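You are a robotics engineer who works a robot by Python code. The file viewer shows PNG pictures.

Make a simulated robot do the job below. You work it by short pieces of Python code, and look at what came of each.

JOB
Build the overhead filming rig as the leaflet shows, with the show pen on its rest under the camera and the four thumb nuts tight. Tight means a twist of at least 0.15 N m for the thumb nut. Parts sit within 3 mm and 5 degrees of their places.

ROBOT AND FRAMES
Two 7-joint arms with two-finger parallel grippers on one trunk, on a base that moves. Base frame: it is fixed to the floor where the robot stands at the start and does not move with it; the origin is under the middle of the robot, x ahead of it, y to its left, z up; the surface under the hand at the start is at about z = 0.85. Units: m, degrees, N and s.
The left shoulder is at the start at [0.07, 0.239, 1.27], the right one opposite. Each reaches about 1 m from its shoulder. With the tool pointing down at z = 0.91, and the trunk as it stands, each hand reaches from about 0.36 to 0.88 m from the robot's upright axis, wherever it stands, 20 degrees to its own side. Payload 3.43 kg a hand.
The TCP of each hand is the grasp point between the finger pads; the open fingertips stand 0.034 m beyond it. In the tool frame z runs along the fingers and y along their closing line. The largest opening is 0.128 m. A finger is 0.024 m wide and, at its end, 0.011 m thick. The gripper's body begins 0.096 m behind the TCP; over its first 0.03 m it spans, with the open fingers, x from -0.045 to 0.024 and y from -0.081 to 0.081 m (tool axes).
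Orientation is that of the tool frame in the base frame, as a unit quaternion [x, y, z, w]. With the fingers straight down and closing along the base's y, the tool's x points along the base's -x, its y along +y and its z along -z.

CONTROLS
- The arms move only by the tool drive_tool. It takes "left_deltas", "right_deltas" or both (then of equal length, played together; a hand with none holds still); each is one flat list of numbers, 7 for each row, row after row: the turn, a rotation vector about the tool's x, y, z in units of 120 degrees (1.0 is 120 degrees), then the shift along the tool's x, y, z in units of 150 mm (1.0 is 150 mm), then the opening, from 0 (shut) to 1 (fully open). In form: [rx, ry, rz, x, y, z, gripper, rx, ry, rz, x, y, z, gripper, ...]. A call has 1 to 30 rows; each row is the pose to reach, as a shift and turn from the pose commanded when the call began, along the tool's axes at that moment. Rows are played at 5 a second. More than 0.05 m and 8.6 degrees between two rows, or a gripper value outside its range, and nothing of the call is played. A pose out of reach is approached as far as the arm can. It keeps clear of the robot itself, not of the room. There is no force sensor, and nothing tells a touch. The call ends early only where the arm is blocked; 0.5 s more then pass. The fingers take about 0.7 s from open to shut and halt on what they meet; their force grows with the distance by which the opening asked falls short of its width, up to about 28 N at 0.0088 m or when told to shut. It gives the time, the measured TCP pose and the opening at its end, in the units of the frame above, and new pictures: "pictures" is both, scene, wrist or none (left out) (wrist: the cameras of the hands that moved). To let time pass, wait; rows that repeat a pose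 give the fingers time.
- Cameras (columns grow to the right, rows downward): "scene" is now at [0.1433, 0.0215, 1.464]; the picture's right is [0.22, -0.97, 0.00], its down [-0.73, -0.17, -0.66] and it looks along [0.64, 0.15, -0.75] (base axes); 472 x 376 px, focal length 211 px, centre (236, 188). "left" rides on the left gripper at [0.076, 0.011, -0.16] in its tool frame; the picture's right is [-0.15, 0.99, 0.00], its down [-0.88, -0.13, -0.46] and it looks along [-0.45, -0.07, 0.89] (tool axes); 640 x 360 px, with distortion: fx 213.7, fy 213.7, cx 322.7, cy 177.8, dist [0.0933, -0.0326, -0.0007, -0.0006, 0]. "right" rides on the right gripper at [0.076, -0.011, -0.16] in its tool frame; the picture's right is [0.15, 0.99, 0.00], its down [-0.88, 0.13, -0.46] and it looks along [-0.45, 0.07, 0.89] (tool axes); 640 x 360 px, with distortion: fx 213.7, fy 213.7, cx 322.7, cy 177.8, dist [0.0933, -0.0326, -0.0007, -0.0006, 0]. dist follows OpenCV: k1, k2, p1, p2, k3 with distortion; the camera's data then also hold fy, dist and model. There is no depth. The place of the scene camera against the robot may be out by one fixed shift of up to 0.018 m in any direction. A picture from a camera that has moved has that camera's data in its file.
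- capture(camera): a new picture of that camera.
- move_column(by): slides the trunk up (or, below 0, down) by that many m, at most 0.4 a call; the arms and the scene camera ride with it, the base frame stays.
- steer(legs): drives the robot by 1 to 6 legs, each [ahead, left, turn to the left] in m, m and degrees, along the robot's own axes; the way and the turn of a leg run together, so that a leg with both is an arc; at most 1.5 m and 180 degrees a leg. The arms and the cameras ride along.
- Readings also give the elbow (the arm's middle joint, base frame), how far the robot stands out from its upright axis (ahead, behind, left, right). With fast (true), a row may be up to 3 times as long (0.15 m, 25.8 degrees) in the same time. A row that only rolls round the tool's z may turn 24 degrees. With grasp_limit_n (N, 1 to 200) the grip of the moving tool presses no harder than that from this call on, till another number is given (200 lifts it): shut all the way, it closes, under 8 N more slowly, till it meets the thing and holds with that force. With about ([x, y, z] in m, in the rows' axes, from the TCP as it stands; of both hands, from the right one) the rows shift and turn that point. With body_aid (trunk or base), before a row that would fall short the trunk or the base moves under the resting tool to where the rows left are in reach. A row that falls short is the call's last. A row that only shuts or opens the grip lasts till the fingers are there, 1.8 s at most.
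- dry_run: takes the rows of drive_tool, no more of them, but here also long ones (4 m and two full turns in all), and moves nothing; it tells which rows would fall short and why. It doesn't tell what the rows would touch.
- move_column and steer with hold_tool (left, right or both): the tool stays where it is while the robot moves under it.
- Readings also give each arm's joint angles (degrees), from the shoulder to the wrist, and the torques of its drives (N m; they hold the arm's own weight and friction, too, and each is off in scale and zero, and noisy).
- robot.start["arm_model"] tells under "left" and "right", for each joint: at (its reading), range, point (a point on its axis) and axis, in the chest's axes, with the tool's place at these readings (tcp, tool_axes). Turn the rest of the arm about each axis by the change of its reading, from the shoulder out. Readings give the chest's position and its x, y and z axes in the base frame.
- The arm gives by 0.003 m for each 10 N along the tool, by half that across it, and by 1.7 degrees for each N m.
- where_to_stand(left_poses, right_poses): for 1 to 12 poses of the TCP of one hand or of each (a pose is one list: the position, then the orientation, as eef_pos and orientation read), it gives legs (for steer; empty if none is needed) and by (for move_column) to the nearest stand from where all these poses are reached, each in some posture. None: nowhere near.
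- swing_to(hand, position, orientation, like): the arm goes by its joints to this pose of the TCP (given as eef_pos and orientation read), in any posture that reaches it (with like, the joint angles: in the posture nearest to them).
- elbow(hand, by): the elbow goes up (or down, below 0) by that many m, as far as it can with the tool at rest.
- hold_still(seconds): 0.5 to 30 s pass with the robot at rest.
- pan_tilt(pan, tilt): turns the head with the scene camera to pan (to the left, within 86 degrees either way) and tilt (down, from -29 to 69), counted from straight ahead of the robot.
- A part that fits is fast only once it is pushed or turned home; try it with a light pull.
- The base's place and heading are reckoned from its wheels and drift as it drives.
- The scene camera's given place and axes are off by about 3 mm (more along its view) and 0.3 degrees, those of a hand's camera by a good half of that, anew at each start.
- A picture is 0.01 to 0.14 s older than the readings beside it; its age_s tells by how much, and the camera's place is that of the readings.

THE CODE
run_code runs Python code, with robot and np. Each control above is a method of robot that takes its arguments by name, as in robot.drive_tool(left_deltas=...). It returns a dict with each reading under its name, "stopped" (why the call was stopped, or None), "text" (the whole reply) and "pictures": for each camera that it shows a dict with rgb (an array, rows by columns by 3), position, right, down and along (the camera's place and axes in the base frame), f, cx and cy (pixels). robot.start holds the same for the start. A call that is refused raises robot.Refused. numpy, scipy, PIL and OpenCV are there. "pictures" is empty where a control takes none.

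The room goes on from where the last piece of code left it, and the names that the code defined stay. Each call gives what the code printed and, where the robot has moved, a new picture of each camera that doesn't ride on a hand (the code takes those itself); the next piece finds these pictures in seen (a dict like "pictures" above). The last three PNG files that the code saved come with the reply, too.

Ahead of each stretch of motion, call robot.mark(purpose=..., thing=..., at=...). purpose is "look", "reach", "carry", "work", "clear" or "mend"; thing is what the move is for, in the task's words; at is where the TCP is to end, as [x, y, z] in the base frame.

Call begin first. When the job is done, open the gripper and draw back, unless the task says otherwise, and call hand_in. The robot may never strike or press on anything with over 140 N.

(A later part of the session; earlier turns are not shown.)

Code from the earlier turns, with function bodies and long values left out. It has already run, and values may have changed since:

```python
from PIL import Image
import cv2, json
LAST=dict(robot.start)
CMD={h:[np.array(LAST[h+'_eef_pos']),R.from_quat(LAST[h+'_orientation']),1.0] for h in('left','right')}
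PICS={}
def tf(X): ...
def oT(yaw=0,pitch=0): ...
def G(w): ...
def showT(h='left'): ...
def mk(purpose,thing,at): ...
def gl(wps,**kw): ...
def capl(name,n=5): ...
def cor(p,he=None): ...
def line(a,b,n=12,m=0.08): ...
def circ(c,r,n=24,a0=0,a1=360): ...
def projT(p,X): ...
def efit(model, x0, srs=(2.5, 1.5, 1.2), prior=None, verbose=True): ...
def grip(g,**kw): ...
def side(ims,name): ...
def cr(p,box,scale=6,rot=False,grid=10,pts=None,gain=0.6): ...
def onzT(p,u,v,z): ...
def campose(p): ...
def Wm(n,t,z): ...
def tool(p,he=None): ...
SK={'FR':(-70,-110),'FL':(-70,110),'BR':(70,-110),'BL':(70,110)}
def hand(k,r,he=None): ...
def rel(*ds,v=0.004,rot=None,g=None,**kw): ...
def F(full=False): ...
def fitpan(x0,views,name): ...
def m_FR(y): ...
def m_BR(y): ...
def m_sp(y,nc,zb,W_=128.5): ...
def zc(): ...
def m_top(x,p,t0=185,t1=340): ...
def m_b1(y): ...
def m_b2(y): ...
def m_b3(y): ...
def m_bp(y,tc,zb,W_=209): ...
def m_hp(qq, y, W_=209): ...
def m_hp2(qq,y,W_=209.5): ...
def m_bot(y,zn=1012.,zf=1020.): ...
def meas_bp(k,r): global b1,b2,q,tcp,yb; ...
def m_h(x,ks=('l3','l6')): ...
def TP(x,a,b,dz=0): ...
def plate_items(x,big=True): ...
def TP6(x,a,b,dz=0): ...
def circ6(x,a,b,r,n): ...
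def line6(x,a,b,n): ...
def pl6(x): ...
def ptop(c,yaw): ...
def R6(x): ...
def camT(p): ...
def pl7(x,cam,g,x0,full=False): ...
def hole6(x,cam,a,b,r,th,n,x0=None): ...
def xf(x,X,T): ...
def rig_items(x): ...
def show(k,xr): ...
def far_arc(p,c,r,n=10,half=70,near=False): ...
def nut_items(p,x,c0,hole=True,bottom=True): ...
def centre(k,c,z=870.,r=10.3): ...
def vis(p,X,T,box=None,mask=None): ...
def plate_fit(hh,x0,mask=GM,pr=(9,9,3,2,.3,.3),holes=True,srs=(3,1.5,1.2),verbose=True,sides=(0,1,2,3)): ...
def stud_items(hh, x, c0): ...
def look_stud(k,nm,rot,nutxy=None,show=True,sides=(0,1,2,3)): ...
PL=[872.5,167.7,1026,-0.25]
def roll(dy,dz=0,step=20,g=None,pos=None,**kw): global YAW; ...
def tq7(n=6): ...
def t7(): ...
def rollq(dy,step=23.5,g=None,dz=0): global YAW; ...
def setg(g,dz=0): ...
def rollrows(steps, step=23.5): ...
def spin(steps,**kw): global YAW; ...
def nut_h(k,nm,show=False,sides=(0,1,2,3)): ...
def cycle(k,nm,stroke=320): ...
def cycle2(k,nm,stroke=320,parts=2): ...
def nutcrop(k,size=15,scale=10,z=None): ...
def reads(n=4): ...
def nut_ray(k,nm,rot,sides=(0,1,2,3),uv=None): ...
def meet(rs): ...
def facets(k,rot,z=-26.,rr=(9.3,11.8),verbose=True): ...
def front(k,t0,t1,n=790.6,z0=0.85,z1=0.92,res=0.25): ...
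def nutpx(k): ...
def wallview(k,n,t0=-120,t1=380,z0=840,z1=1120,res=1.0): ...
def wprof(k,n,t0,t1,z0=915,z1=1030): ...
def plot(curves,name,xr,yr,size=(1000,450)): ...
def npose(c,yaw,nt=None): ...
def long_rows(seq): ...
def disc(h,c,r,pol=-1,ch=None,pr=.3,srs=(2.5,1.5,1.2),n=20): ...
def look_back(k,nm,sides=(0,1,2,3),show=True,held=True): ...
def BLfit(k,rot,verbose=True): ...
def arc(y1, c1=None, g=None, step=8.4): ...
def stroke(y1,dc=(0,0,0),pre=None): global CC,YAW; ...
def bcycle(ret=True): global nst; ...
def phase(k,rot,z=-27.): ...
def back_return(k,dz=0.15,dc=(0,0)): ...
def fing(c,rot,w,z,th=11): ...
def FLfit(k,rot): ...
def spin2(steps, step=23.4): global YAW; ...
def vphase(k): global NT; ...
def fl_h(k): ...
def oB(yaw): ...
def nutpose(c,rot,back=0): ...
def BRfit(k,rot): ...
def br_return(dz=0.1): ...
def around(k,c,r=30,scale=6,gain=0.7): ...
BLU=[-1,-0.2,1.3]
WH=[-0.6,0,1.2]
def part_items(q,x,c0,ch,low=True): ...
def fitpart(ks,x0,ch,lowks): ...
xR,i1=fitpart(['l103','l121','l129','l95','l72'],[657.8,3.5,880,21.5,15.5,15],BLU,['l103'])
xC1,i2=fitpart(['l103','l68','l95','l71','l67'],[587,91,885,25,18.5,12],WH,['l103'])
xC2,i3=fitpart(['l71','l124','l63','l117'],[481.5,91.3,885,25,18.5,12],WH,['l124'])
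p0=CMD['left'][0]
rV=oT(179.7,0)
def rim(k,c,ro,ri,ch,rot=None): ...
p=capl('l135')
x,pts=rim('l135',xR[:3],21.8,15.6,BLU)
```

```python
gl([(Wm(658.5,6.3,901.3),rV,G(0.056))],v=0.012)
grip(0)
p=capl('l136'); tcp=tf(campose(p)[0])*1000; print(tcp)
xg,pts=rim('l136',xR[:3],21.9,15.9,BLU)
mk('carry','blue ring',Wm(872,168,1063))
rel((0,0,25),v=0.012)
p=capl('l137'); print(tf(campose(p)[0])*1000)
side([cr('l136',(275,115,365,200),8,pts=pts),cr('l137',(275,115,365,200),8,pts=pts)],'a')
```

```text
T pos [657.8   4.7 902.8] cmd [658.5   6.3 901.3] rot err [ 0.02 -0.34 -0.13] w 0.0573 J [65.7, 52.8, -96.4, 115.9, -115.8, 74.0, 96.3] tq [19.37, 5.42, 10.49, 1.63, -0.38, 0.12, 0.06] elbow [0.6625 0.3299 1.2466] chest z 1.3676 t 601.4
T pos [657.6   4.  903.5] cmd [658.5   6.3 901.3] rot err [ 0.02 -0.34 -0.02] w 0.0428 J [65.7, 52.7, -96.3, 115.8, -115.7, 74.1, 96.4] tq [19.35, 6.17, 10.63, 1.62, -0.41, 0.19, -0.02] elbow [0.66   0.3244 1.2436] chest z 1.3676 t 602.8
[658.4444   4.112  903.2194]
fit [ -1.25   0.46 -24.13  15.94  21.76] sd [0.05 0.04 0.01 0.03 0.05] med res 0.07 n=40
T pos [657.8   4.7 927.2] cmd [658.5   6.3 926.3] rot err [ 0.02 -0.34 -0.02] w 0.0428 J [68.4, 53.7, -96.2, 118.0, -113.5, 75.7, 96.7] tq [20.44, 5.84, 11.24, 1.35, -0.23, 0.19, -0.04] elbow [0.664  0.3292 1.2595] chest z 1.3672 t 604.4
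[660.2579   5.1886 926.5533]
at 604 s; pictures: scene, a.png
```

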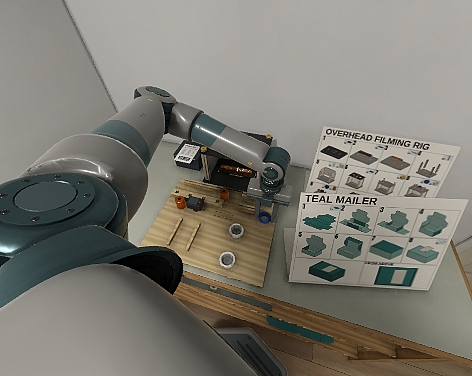

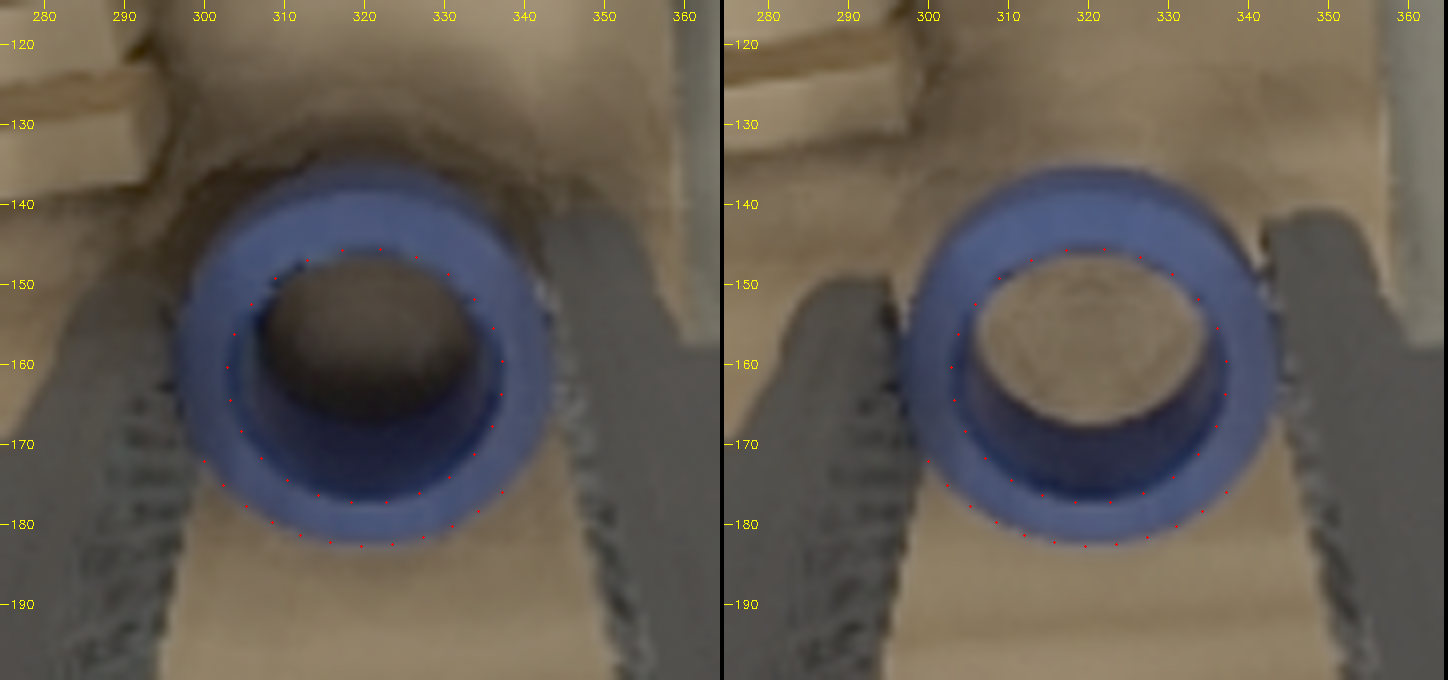

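```python
h=hand('l137',rV)
def ring_m(x):
    n,t,zt,ri,ro,hf,ht,rb=x
    a0,a1=far_arc(h,(0,0),0,half=60); b0,b1=far_arc(h,(0,0),0,half=40,near=True)
    return [(h,*circ((n,t,zt),ri,12,a0-30,a1+30),dict(pol=1)),(h,*circ((n,t,zt),ri,6,b0,b1),dict(pol=1,ch=BLU)),(h,*circ((n,t,zt),ro,12,a0,a1),dict(pol=-1,ch=BLU)),(h,*circ((n,t,zt-hf),ro,8,b0,b1),dict(pol=-1,ch=BLU)),(h,*circ((n,t,zt-ht),rb,14,a0-20,a1+20),dict(pol=1,ch=BLU))]
xg=efit(ring_m,[-1.25,0.46,-24.1,15.9,21.9,14,20.5,15.5],prior=[3,3,.01,1,1,5,5,2],srs=(2,1.5,1.2))
gl([(Wm(680,25,1075),rV,0),(Wm(745,100,1118),rV,0),(Wm(873.3,168.6,1108),rV,0),(Wm(873.3,168.6,1074.5),rV,0)],v=0.03,blend=0.03)
TQ0=list(LAST['left_joint torques'])
p=capl('l138'); print(tf(campose(p)[0])*1000)
side([cr(p,(0,0,640,360),2,grid=50)],'a')
```

```text
fit [ -1.39   0.51 -24.1   15.81  21.7   14.11  20.94  14.38] sd [0.03 0.02 0.   0.02 0.04 0.25 0.28 0.1 ] med res 0.06 n=60
T pos [ 872.8  167.5 1076.6] cmd [ 873.3  168.6 1074.5] rot err [ 0.02 -0.34 -0.02] w 0.0427 J [83.7, 67.4, -88.5, 90.0, -92.8, 85.3, 51.3] tq [20.94, 3.1, 12.57, -0.63, -0.25, 0.29, 0.05] elbow [0.6364 0.4162 1.3432] chest z 1.3619 t 608.8
[ 874.3742  168.1221 1075.5997]
at 609 s; pictures: scene, a.png
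```

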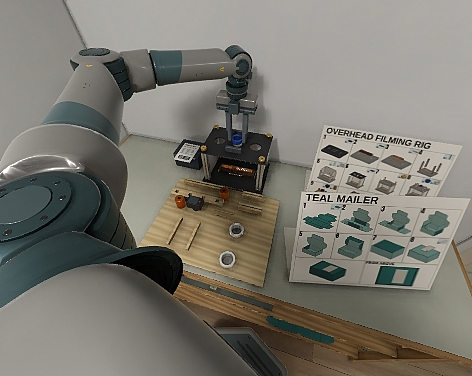

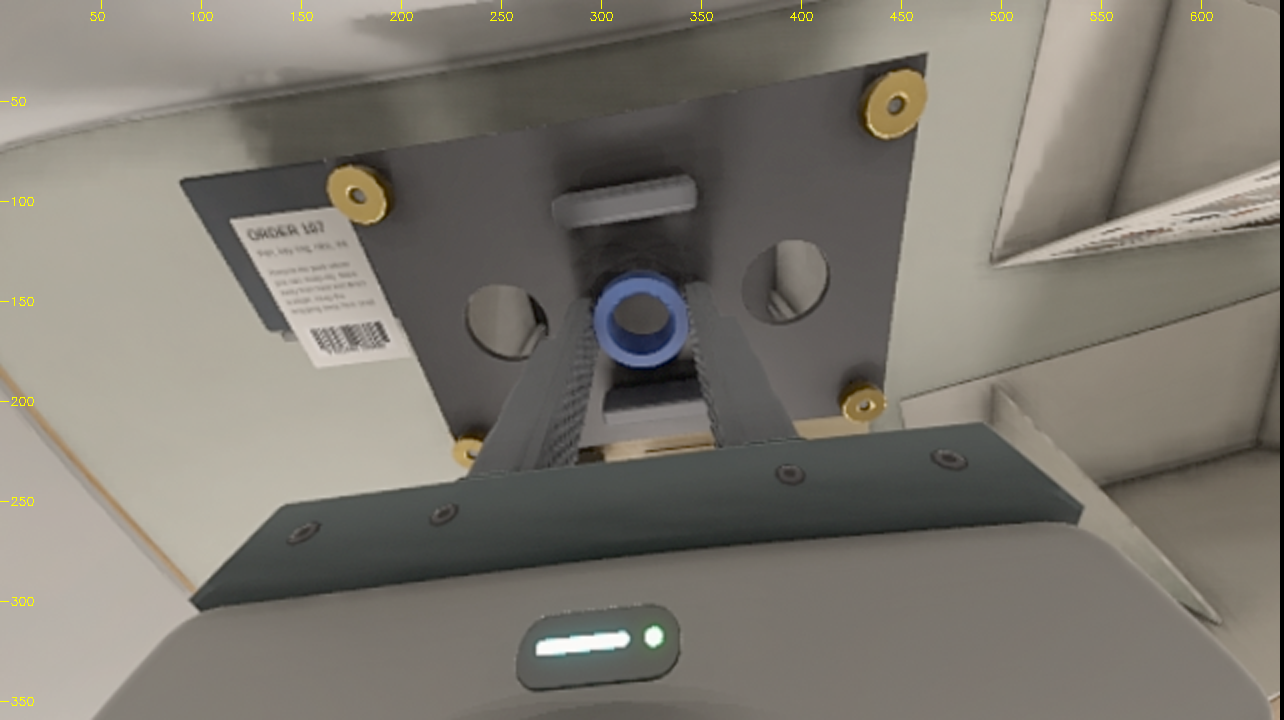

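```python
def gmask(w,extra=()):
    # fingers at opening w (mm) + gripper body, in the hand picture
    m=np.zeros((360,640),np.uint8); tl=tool('l138')
    for s in(1,-1):
        X=np.array([[x,s*y,z] for x in(-14,14) for y,z in((w/2-2,37),(w/2+13,37),(w/2+20,12),(w/2+22,-96),(w/2-2,-96))])
        cv2.fillConvexPoly(m,cv2.convexHull(projT(tl,X).round().astype(np.int32)),1)
    cv2.fillPoly(m,[np.array([(0,360),(0,300),(135,248),(495,206),(545,250),(640,340),(640,360)])],1)
    for u,v,r in extra: cv2.circle(m,(int(u),int(v)),int(r),1,-1)
    return m>0
def top_fit(k,w,extra=(),rot=None,verbose=True,nuts=True):
    rot=rot or CMD['left'][1]; p=cor(k); tcp=tf(campose(p)[0])*1000; h=hand(k,rot); re=tf(np.degrees((campose(p)[1]*rot.inv()).as_rotvec())); cam=camT(h)
    x0=np.array([PL[0]-tcp[0],PL[1]-tcp[1],PL[2]-tcp[2],-0.3-re[2],-re[0],-re[1]]); cb=R6(x0).inv().apply(cam-x0[:3]); mask=gmask(w,extra)
    def items(x):
        it=[]
        for i,(a,b,out) in enumerate((((85,-90),(85,90),cb[0]>85),((50,125),(-50,125),cb[1]>125),((-85,90),(-85,-90),cb[0]<-85),((-50,-125),(50,-125),cb[1]<-125))):
            dz=-5 if out else 0
            it.append((*line(TP6(x,*a,dz),TP6(x,*b,dz),30,0.0),dict(ch=[1,0.5,-1.1]) if i==2 else dict(ch=[0.3,1.2,-1.2]) if i==0 else dict(pol=1)))
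        return it
    kk=[vis(h,X,T,mask=mask) for X,T,o in items(x0)]
    m=lambda x:[(h,X[q],T[q],o) for (X,T,o),q in zip(items(x),kk) if q.sum()>1]
    x=efit(m,x0,srs=(3,1.5,1.2),prior=(9,9,2,2,.15,.15),verbose=verbose)
    return x,h,np.concatenate([projT(h,i[1]) for i in m(x)])
xp,h,pts=top_fit('l138',43,[(320,160,28)])
xr_,pr_=rim('l138',np.r_[tf(campose(p)[0])[:2]*1000+[-1.3,0.5],tf(campose(p)[0])[2]*1000-24.1],21.8,15.9,BLU)
print('hole - ring',xp[:2]-xr_[:2],'gap',-24.1-20.5-xp[2])
hp=np.concatenate([xf(xp,*circ((0,b,0),21.5,24))[0] for b in(72,-72)]+[xf(xp,*circ((a+d[0],b+d[1],12),10.8,16))[0] for (a,b),d in zip(SK.values(),[(-.6,.35),(0,.5),(-1,.5),(-.5,.4)])])
side([cr(p,(150,15,480,245),4.5,pts=np.r_[pts,pr_,projT(h,hp)])],'a')
```

```text
fit [ -1.38  -0.29 -49.43  -0.07   0.27  -0.52] sd [0.09 0.97 0.25 0.09 0.74 0.21] med res 0.26 n=105
fit [ -1.37   0.46 -24.1   15.81  21.54] sd [0.03 0.03 0.   0.02 0.04] med res 0.06 n=41
hole - ring [-0.0079 -0.7476] gap 4.831754656140831
at 609 s; pictures: a.png
```

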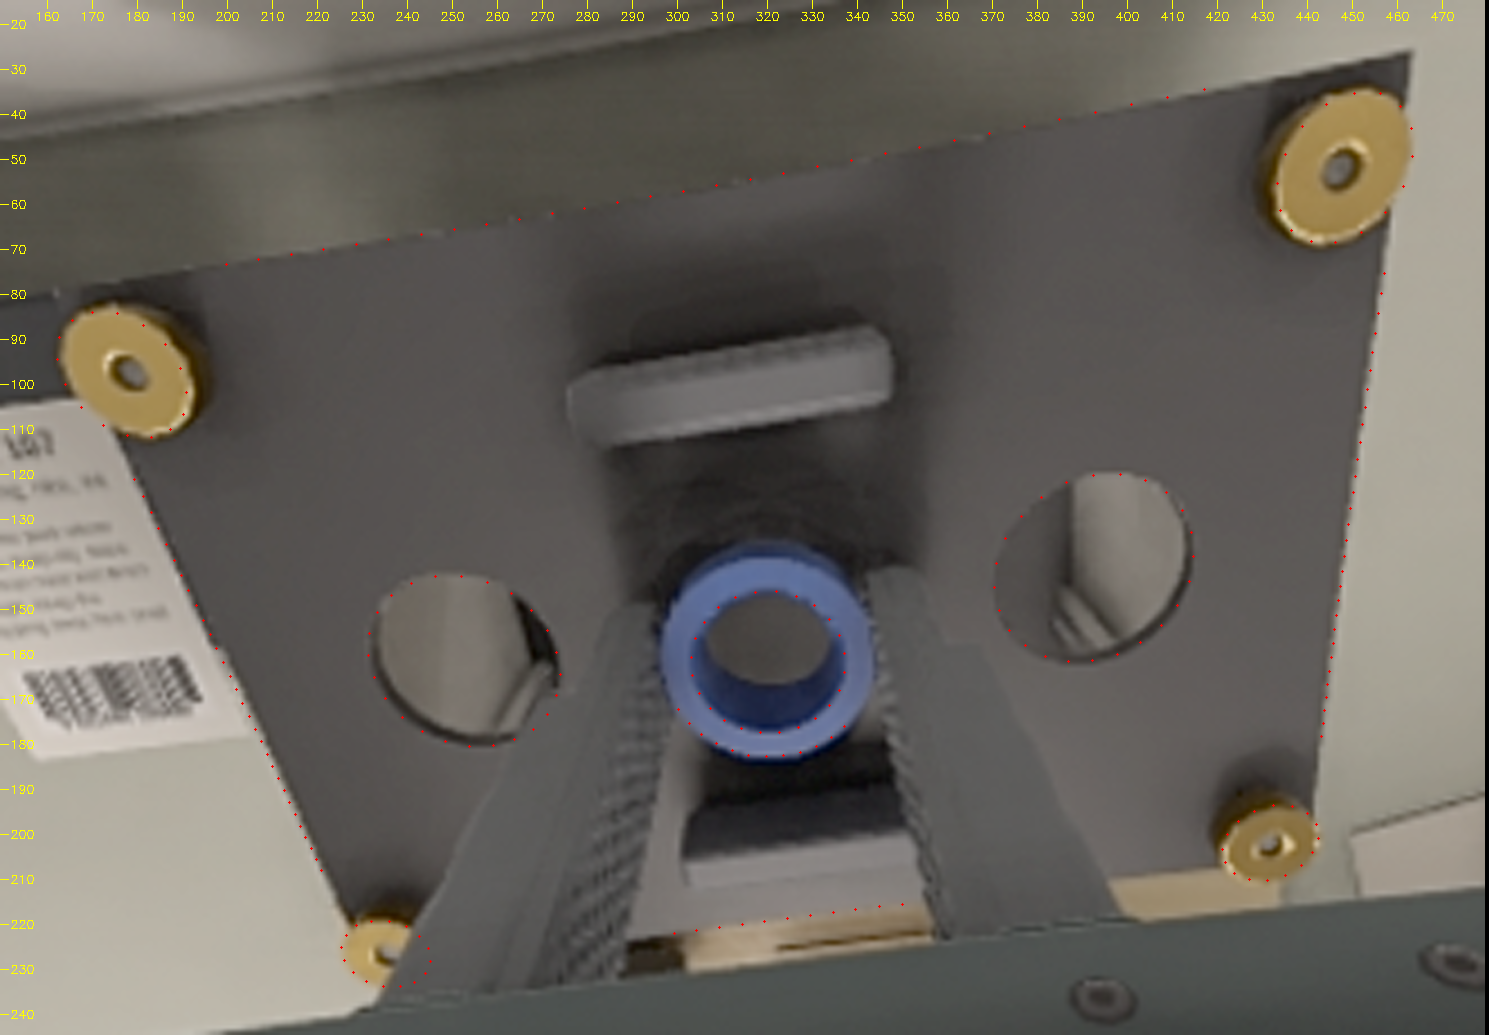

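```python
NOFF=dict(FR=(-.6,.35),FL=(0,.5),BR=(-1,.5),BL=(-.5,.4))
def top_fit2(k,w,extra=(),holes=(72,-72),rot=None,verbose=True,nuts=('FR','FL','BR','BL')):
    rot=rot or CMD['left'][1]; p=cor(k); tcp=tf(campose(p)[0])*1000; h=hand(k,rot); re=tf(np.degrees((campose(p)[1]*rot.inv()).as_rotvec())); cam=camT(h)
    x0=np.array([PL[0]-tcp[0],PL[1]-tcp[1],PL[2]-tcp[2],-0.3-re[2],-re[0],-re[1]]); cb=R6(x0).inv().apply(cam-x0[:3]); mask=gmask(w,extra)
    def items(x):
        it=[(*line(TP6(x,85,-90,-5*(cb[0]>85)),TP6(x,85,90,-5*(cb[0]>85)),20,0.0),dict(ch=[0.3,1.2,-1.2]))]
        for b in holes:
            a=np.degrees(np.arctan2(b-cb[1],-cb[0]))
            it.append((*xf(x,*circ((0,b,0),21.5,12,a-70,a+80)),dict(pol=1)))       # far side: top rim against the dark wall
            it.append((*xf(x,*circ((0,b,0),21.5,12,a+110,a+260)),dict()))          # near side
        for nm in nuts:
            a,b=np.array(SK[nm])+NOFF[nm]; an=np.degrees(np.arctan2(b-cb[1],a-cb[0]))
            it.append((*xf(x,*circ((a,b,12),10.85,14,an-80,an+90)),dict(pol=-1,ch=[1,0.6,-1.6])))
            it.append((*xf(x,*circ((a,b,12),3.5,8)),dict(pol=1,ch=[1,0.6,-1.2])))
        return it
    kk=[vis(h,X,T,mask=mask) for X,T,o in items(x0)]
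    m=lambda x:[(h,X[q],T[q],o) for (X,T,o),q in zip(items(x),kk) if q.sum()>1]
    x=efit(m,x0,srs=(3,1.5,1.2),prior=(9,9,2,2,.1,.1),verbose=verbose)
    return x,h,np.concatenate([projT(h,i[1]) for i in m(x)])
xp,h,pts=top_fit2('l138',43,[(320,160,28)]); print('hole - ring',xp[:2]-xr_[:2],'gap',-24.1-20.5-xp[2])
xq,h,_=top_fit2('l138',43,[(320,160,28)],nuts=()); print('hole - ring',xq[:2]-xr_[:2],'gap',-24.1-20.5-xq[2])
side([cr(p,(150,15,480,245),4.5,pts=pts)],'a')
```

```text
fit [ -1.4   -0.03 -49.47  -0.12  -0.38   0.37] sd [0.06 0.13 0.11 0.04 0.15 0.11] med res 0.22 n=128
hole - ring [-0.0303 -0.4896] gap 4.871917140751179
fit [ -1.37  -0.12 -49.47  -0.22  -0.15   0.36] sd [0.05 0.09 0.13 0.04 0.1  0.12] med res 0.15 n=64
hole - ring [ 0.0019 -0.5711] gap 4.868921402401817
at 609 s; pictures: a.png
```

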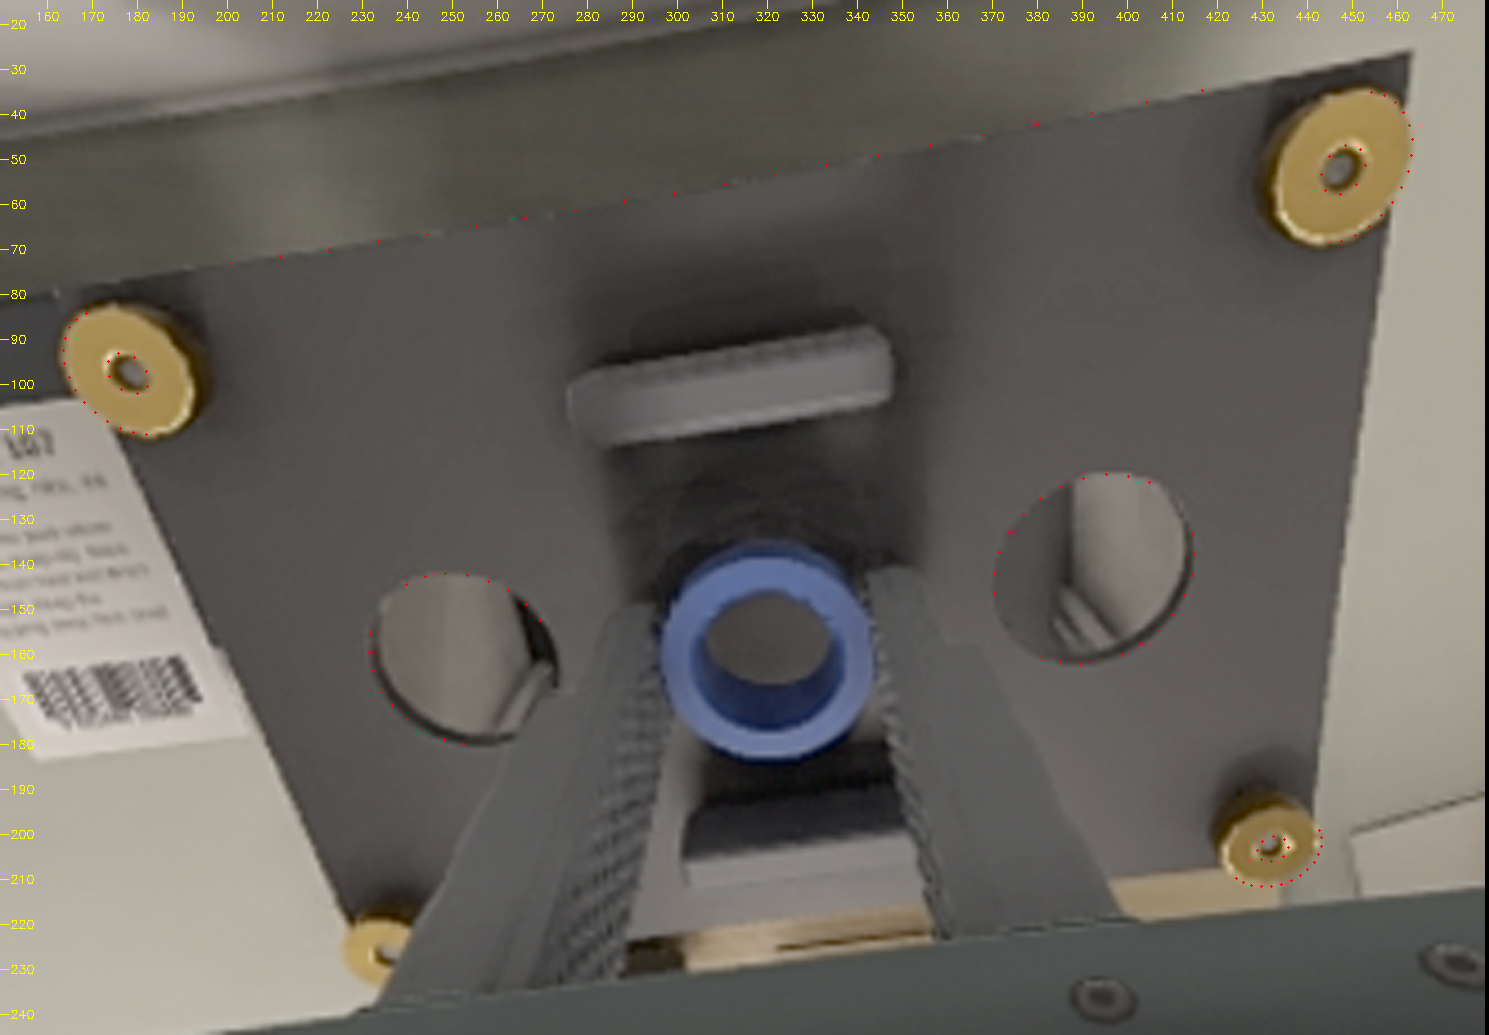

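```python
mk('work','blue ring',Wm(873.3,168.4,1064))
rel((0,-0.2,-8.5),v=0.004); f=F()
p=capl('l139'); xq,h,_=top_fit2('l139',43,[(320,160,28)],nuts=('BL','BR'))
if f[2]>-4:
    rel((0,0,-10.5),v=0.004); f=F()
    p=capl('l140'); xq,h,_=top_fit2('l140',43,[(320,160,28)],nuts=('BL','BR'))
    xr_,pr_=rim('l140',np.r_[tf(campose(p)[0])[:2]*1000+[-1.3,0.5],tf(campose(p)[0])[2]*1000-24.1],21.8,15.9,BLU)
side([cr(k,(275,115,365,200),6) for k in('l138','l139','l140') if k in PICS],'a')
```

```text
T pos [ 872.5  168.4 1068.2] cmd [ 873.3  168.4 1066. ] rot err [ 0.02 -0.34 -0.02] w 0.0427 J [82.8, 67.3, -88.6, 89.9, -93.1, 84.4, 51.4] tq [19.75, 2.51, 12.32, -0.85, -0.37, 0.15, 0.01] elbow [0.6342 0.4121 1.3397] chest z 1.3619 t 610.3
force [ 0.8 -0.4 -2.1]
fit [ -0.98   0.53 -41.36  -0.13  -0.13   0.32] sd [0.04 0.12 0.11 0.03 0.12 0.11] med res 0.17 n=110
T pos [ 872.1  168.5 1063.4] cmd [ 873.3  168.4 1055.5] rot err [ 0.02 -0.34 -0.02] w 0.0427 J [82.2, 67.0, -88.6, 89.4, -93.3, 83.8, 51.2] tq [14.63, 2.7, 9.04, -1.18, -0.24, -0.01, -0.02] elbow [0.637 0.408 1.339] chest z 1.3624 t 611.4
force [  1.1  -0.6 -11.6]
fit [ -1.38   1.01 -36.16  -0.13  -0.21   0.31] sd [0.04 0.12 0.09 0.03 0.12 0.09] med res 0.16 n=107
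fit [ -1.3    0.46 -24.1   15.86  21.55] sd [0.03 0.03 0.   0.02 0.04] med res 0.06 n=41
at 611 s; pictures: scene, a.png
```

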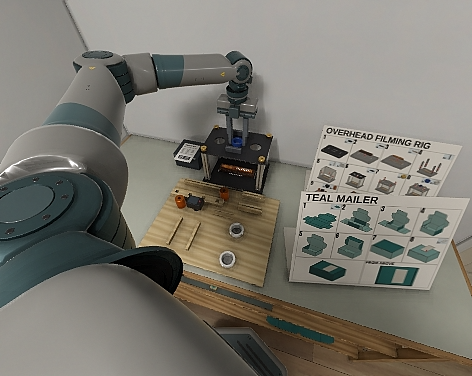

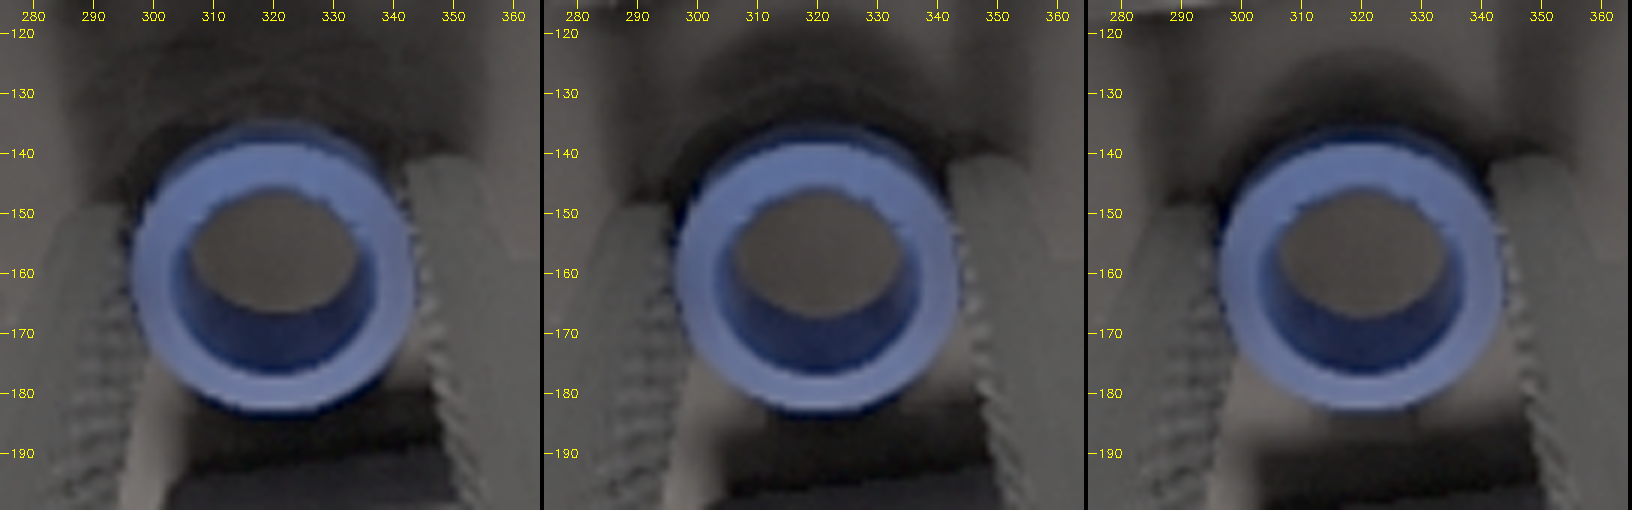

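```python
import inspect
showT()
print(F())
```

```text
T pos [ 872.1  168.5 1063.4] cmd [ 873.3  168.4 1055.5] rot err [ 0.02 -0.34 -0.02] w 0.0427 J [82.2, 67.0, -88.6, 89.4, -93.3, 83.8, 51.2] tq [14.63, 2.7, 9.04, -1.18, -0.24, -0.01, -0.02] elbow [0.637 0.408 1.339] chest z 1.3624 t 611.4
force [  1.1  -0.6 -11.6]
[  1.0549  -0.5579 -11.5974]
at 611 s; pictures: none, as the robot has not moved
```

```python
mk('work','blue ring',Wm(873,168.4,1062))
rel((0,0,-5.5),v=0.006); F()
p=capl('r5')
side([cr(p,(220,120,440,300),4)],'a')
```

```text
T pos [ 871.9  168.5 1063.3] cmd [ 873.3  168.4 1050. ] rot err [-0.07 -0.58 -0.02] w 0.0427 J [82.0, 67.0, -88.6, 89.3, -93.5, 83.5, 51.2] tq [9.52, 0.88, 5.46, -1.02, 0.05, -0.14, 0.05] elbow [0.6361 0.4102 1.3384] chest z 1.3625 t 612.0
force [  0.8  -2.1 -21.9]
at 612 s; pictures: scene, a.png
```

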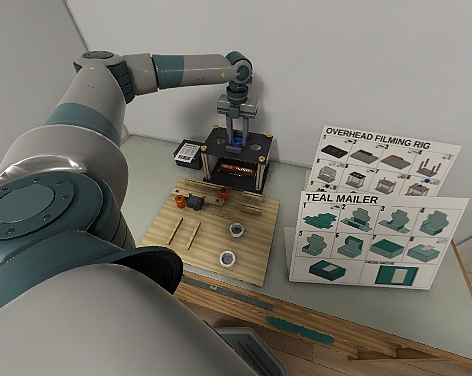

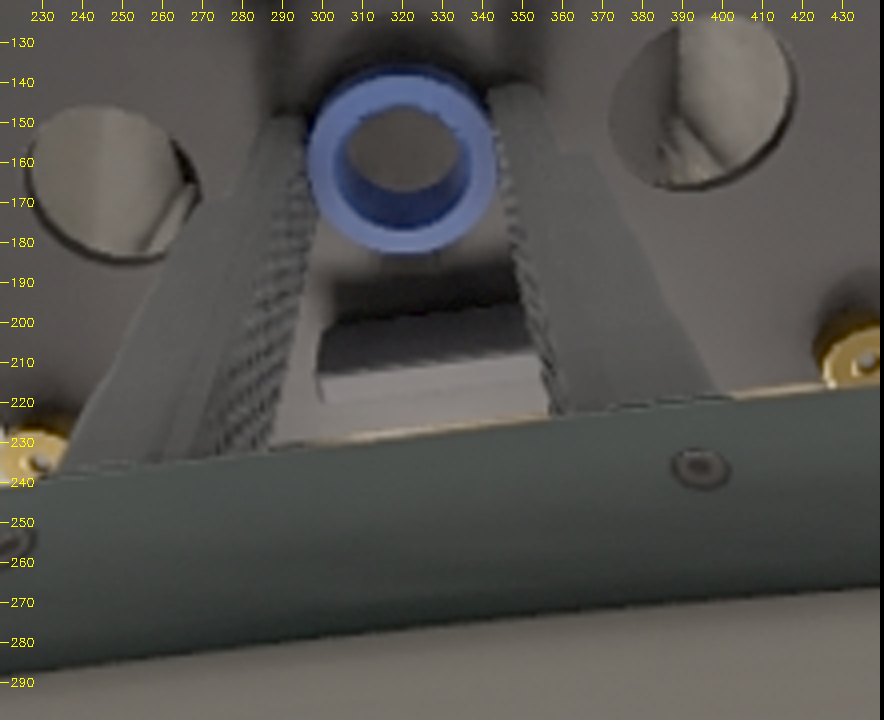

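```python
mk('work','blue ring',Wm(873,168.4,1064))
rel((0,0,14.0),v=0.015); F()
p=capl('r6')
x,h,pts=top_fit2('r6',42.7,extra=[(320,160,28)]); print(x)
xr,pr=rim('r6',(872.5,167.7,1038),21.4,14,BLU); print(xr)
```

```text
T pos [ 873.2  168.3 1066.3] cmd [ 873.3  168.4 1064. ] rot err [ 0.02 -0.23 -0.13] w 0.0427 J [82.4, 67.2, -88.3, 89.8, -93.3, 84.4, 51.3] tq [20.25, 3.74, 12.31, -0.47, -0.33, 0.07, 0.05] elbow [0.6352 0.4121 1.3361] chest z 1.3617 t 612.7
force [ 0.6 -0.  -1.2]
fit [ -1.94   0.41 -38.86  -0.11  -0.09   0.18] sd [0.04 0.13 0.09 0.03 0.13 0.09] med res 0.19 n=123
[ -1.9401   0.4145 -38.8551  -0.1112  -0.0881   0.1802]
fit [ -3.03   0.83 -28.    16.15  22.05] sd [0.04 0.03 0.   0.03 0.05] med res 0.07 n=41
[ -3.0321   0.8267 -27.9971  16.1499  22.0543]
at 613 s; pictures: scene
```

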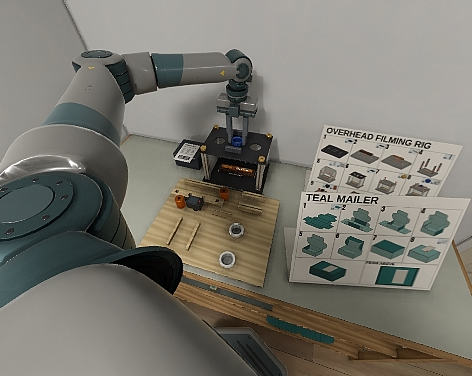

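```python
for k in ['r5','r6']:
    p=cor(k); tcp=tf(campose(p)[0])*1000
    xr,pr=rim(k,(872.5,167.7,tcp[2]-24.1),21.4,14,BLU); print(k,tcp,xr)
    x,h,pts=top_fit2(k,42.7,extra=[(320,160,28)]); print(x)
side([cr('r5',(270,120,370,200),7),cr('r6',(270,120,370,200),7)],'a')
print(xR,xC1,xC2)
```

```text
fit [ -1.3    0.48 -24.1   15.87  21.57] sd [0.02 0.02 0.   0.02 0.03] med res 0.04 n=41
r5 [ 873.7179  166.2298 1062.461 ] [ -1.298    0.4802 -24.1     15.8679  21.5719]
fit [ -1.4    0.91 -36.15  -0.17  -0.12   0.49] sd [0.04 0.13 0.09 0.02 0.13 0.09] med res 0.18 n=117
[ -1.3969   0.9099 -36.1549  -0.1664  -0.1166   0.4876]
fit [ -1.4    0.52 -24.1   15.81  21.6 ] sd [0.04 0.03 0.   0.03 0.04] med res 0.06 n=41
r6 [ 873.4191  167.555  1065.9972] [ -1.3981   0.5226 -24.1     15.8134  21.5972]
fit [ -1.94   0.41 -38.86  -0.11  -0.09   0.18] sd [0.04 0.13 0.09 0.03 0.13 0.09] med res 0.19 n=123
[ -1.9401   0.4145 -38.8551  -0.1112  -0.0881   0.1802]
[658.5062   4.599  879.088   21.9826  15.7236  11.8806] [591.1713  91.8341 885.2896  24.4573  19.5285  12.8328] [481.109   92.1183 883.6756  24.8422  19.5899  11.1385]
at 613 s; pictures: a.png
```

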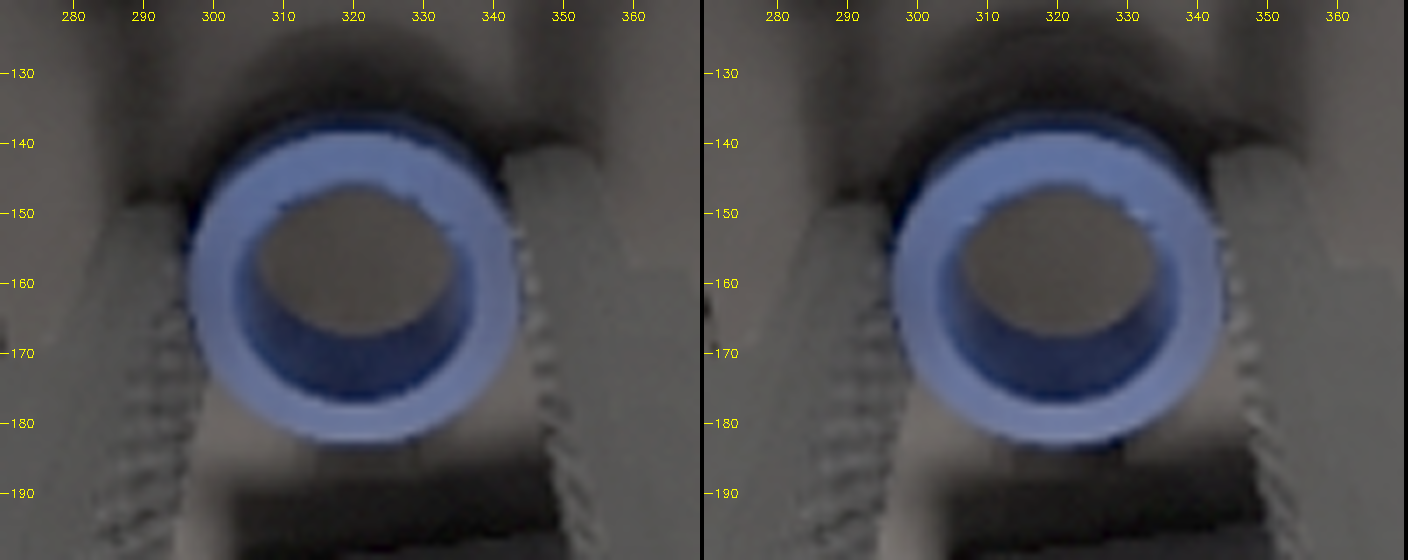

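```python
print(list(PICS.keys())[:60])
ks=[k for k in PICS.keys()][:20]
ims=[]
for k in ks:
    a=PICS[k]['rgb']; a=cv2.resize(a,(400,int(400*a.shape[0]/a.shape[1])))
    a=np.pad(a,((0,320-a.shape[0]),(0,0),(0,0))).copy(); cv2.putText(a,k,(5,20),0,0.7,(255,255,0),2); ims.append(a)
Image.fromarray(np.vstack([np.hstack(ims[i:i+5]) for i in range(0,20,5)])).save('a.png')
```

```text
['leaf1', 's1', 'leaf2', 'r3', 's2', 'l2', 'l3', 'l4', 'l5', 'l6', 'l7', 's3', 'l8', 'l9', 'l10', 'l11', 'l12', 'l13', 'l14', 'l15', 'l16', 's4', 'l17', 'l18', 'l19', 'l20', 'l21', 'l22', 'l23', 'l24', 'l25', 'l26', 'l27', 'l28', 'l29', 'l30', 'l31', 'l32', 'pBb', 'pBc', 'pBd', 'l33', 'l34', 'pCa', 'pCb', 'pCc', 'l35', 'l36', 'pDa', 'pDb', 'pDc', 'l37', 'l38', 'l39', 'l40', 'l41', 'l42', 'l43', 'l44', 'l45']
at 613 s; pictures: a.png
```

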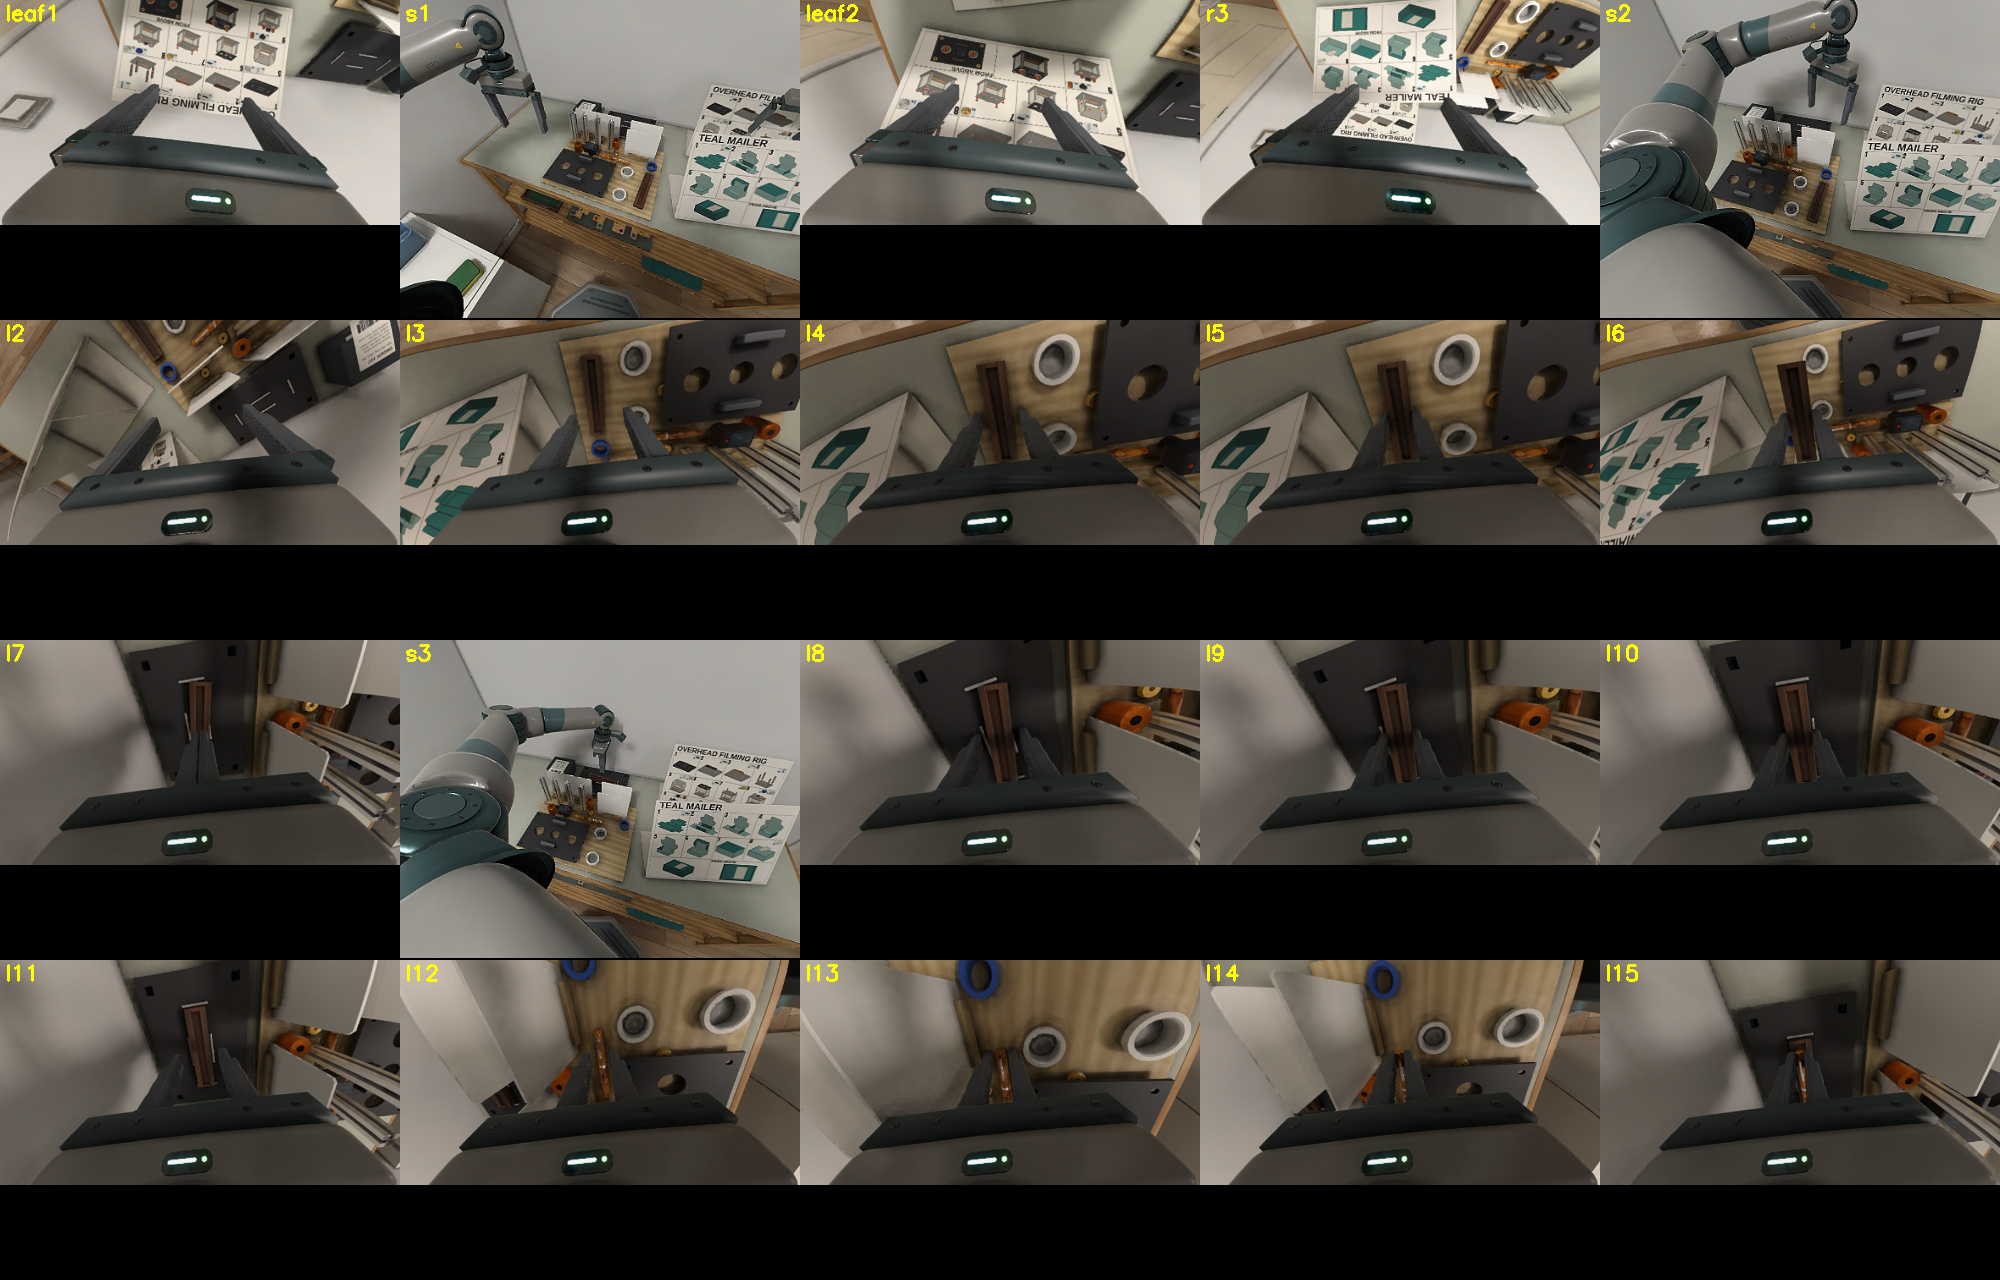

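```python
Image.fromarray(cr('leaf1',(170,0,480,185),6,rot=True,grid=0,gain=1.0)).save('a.png')
Image.fromarray(cr('leaf2',(120,30,520,230),5,rot=True,grid=0,gain=1.0)).save('b.png')
```

```text
at 613 s; pictures: a.png, b.png
```

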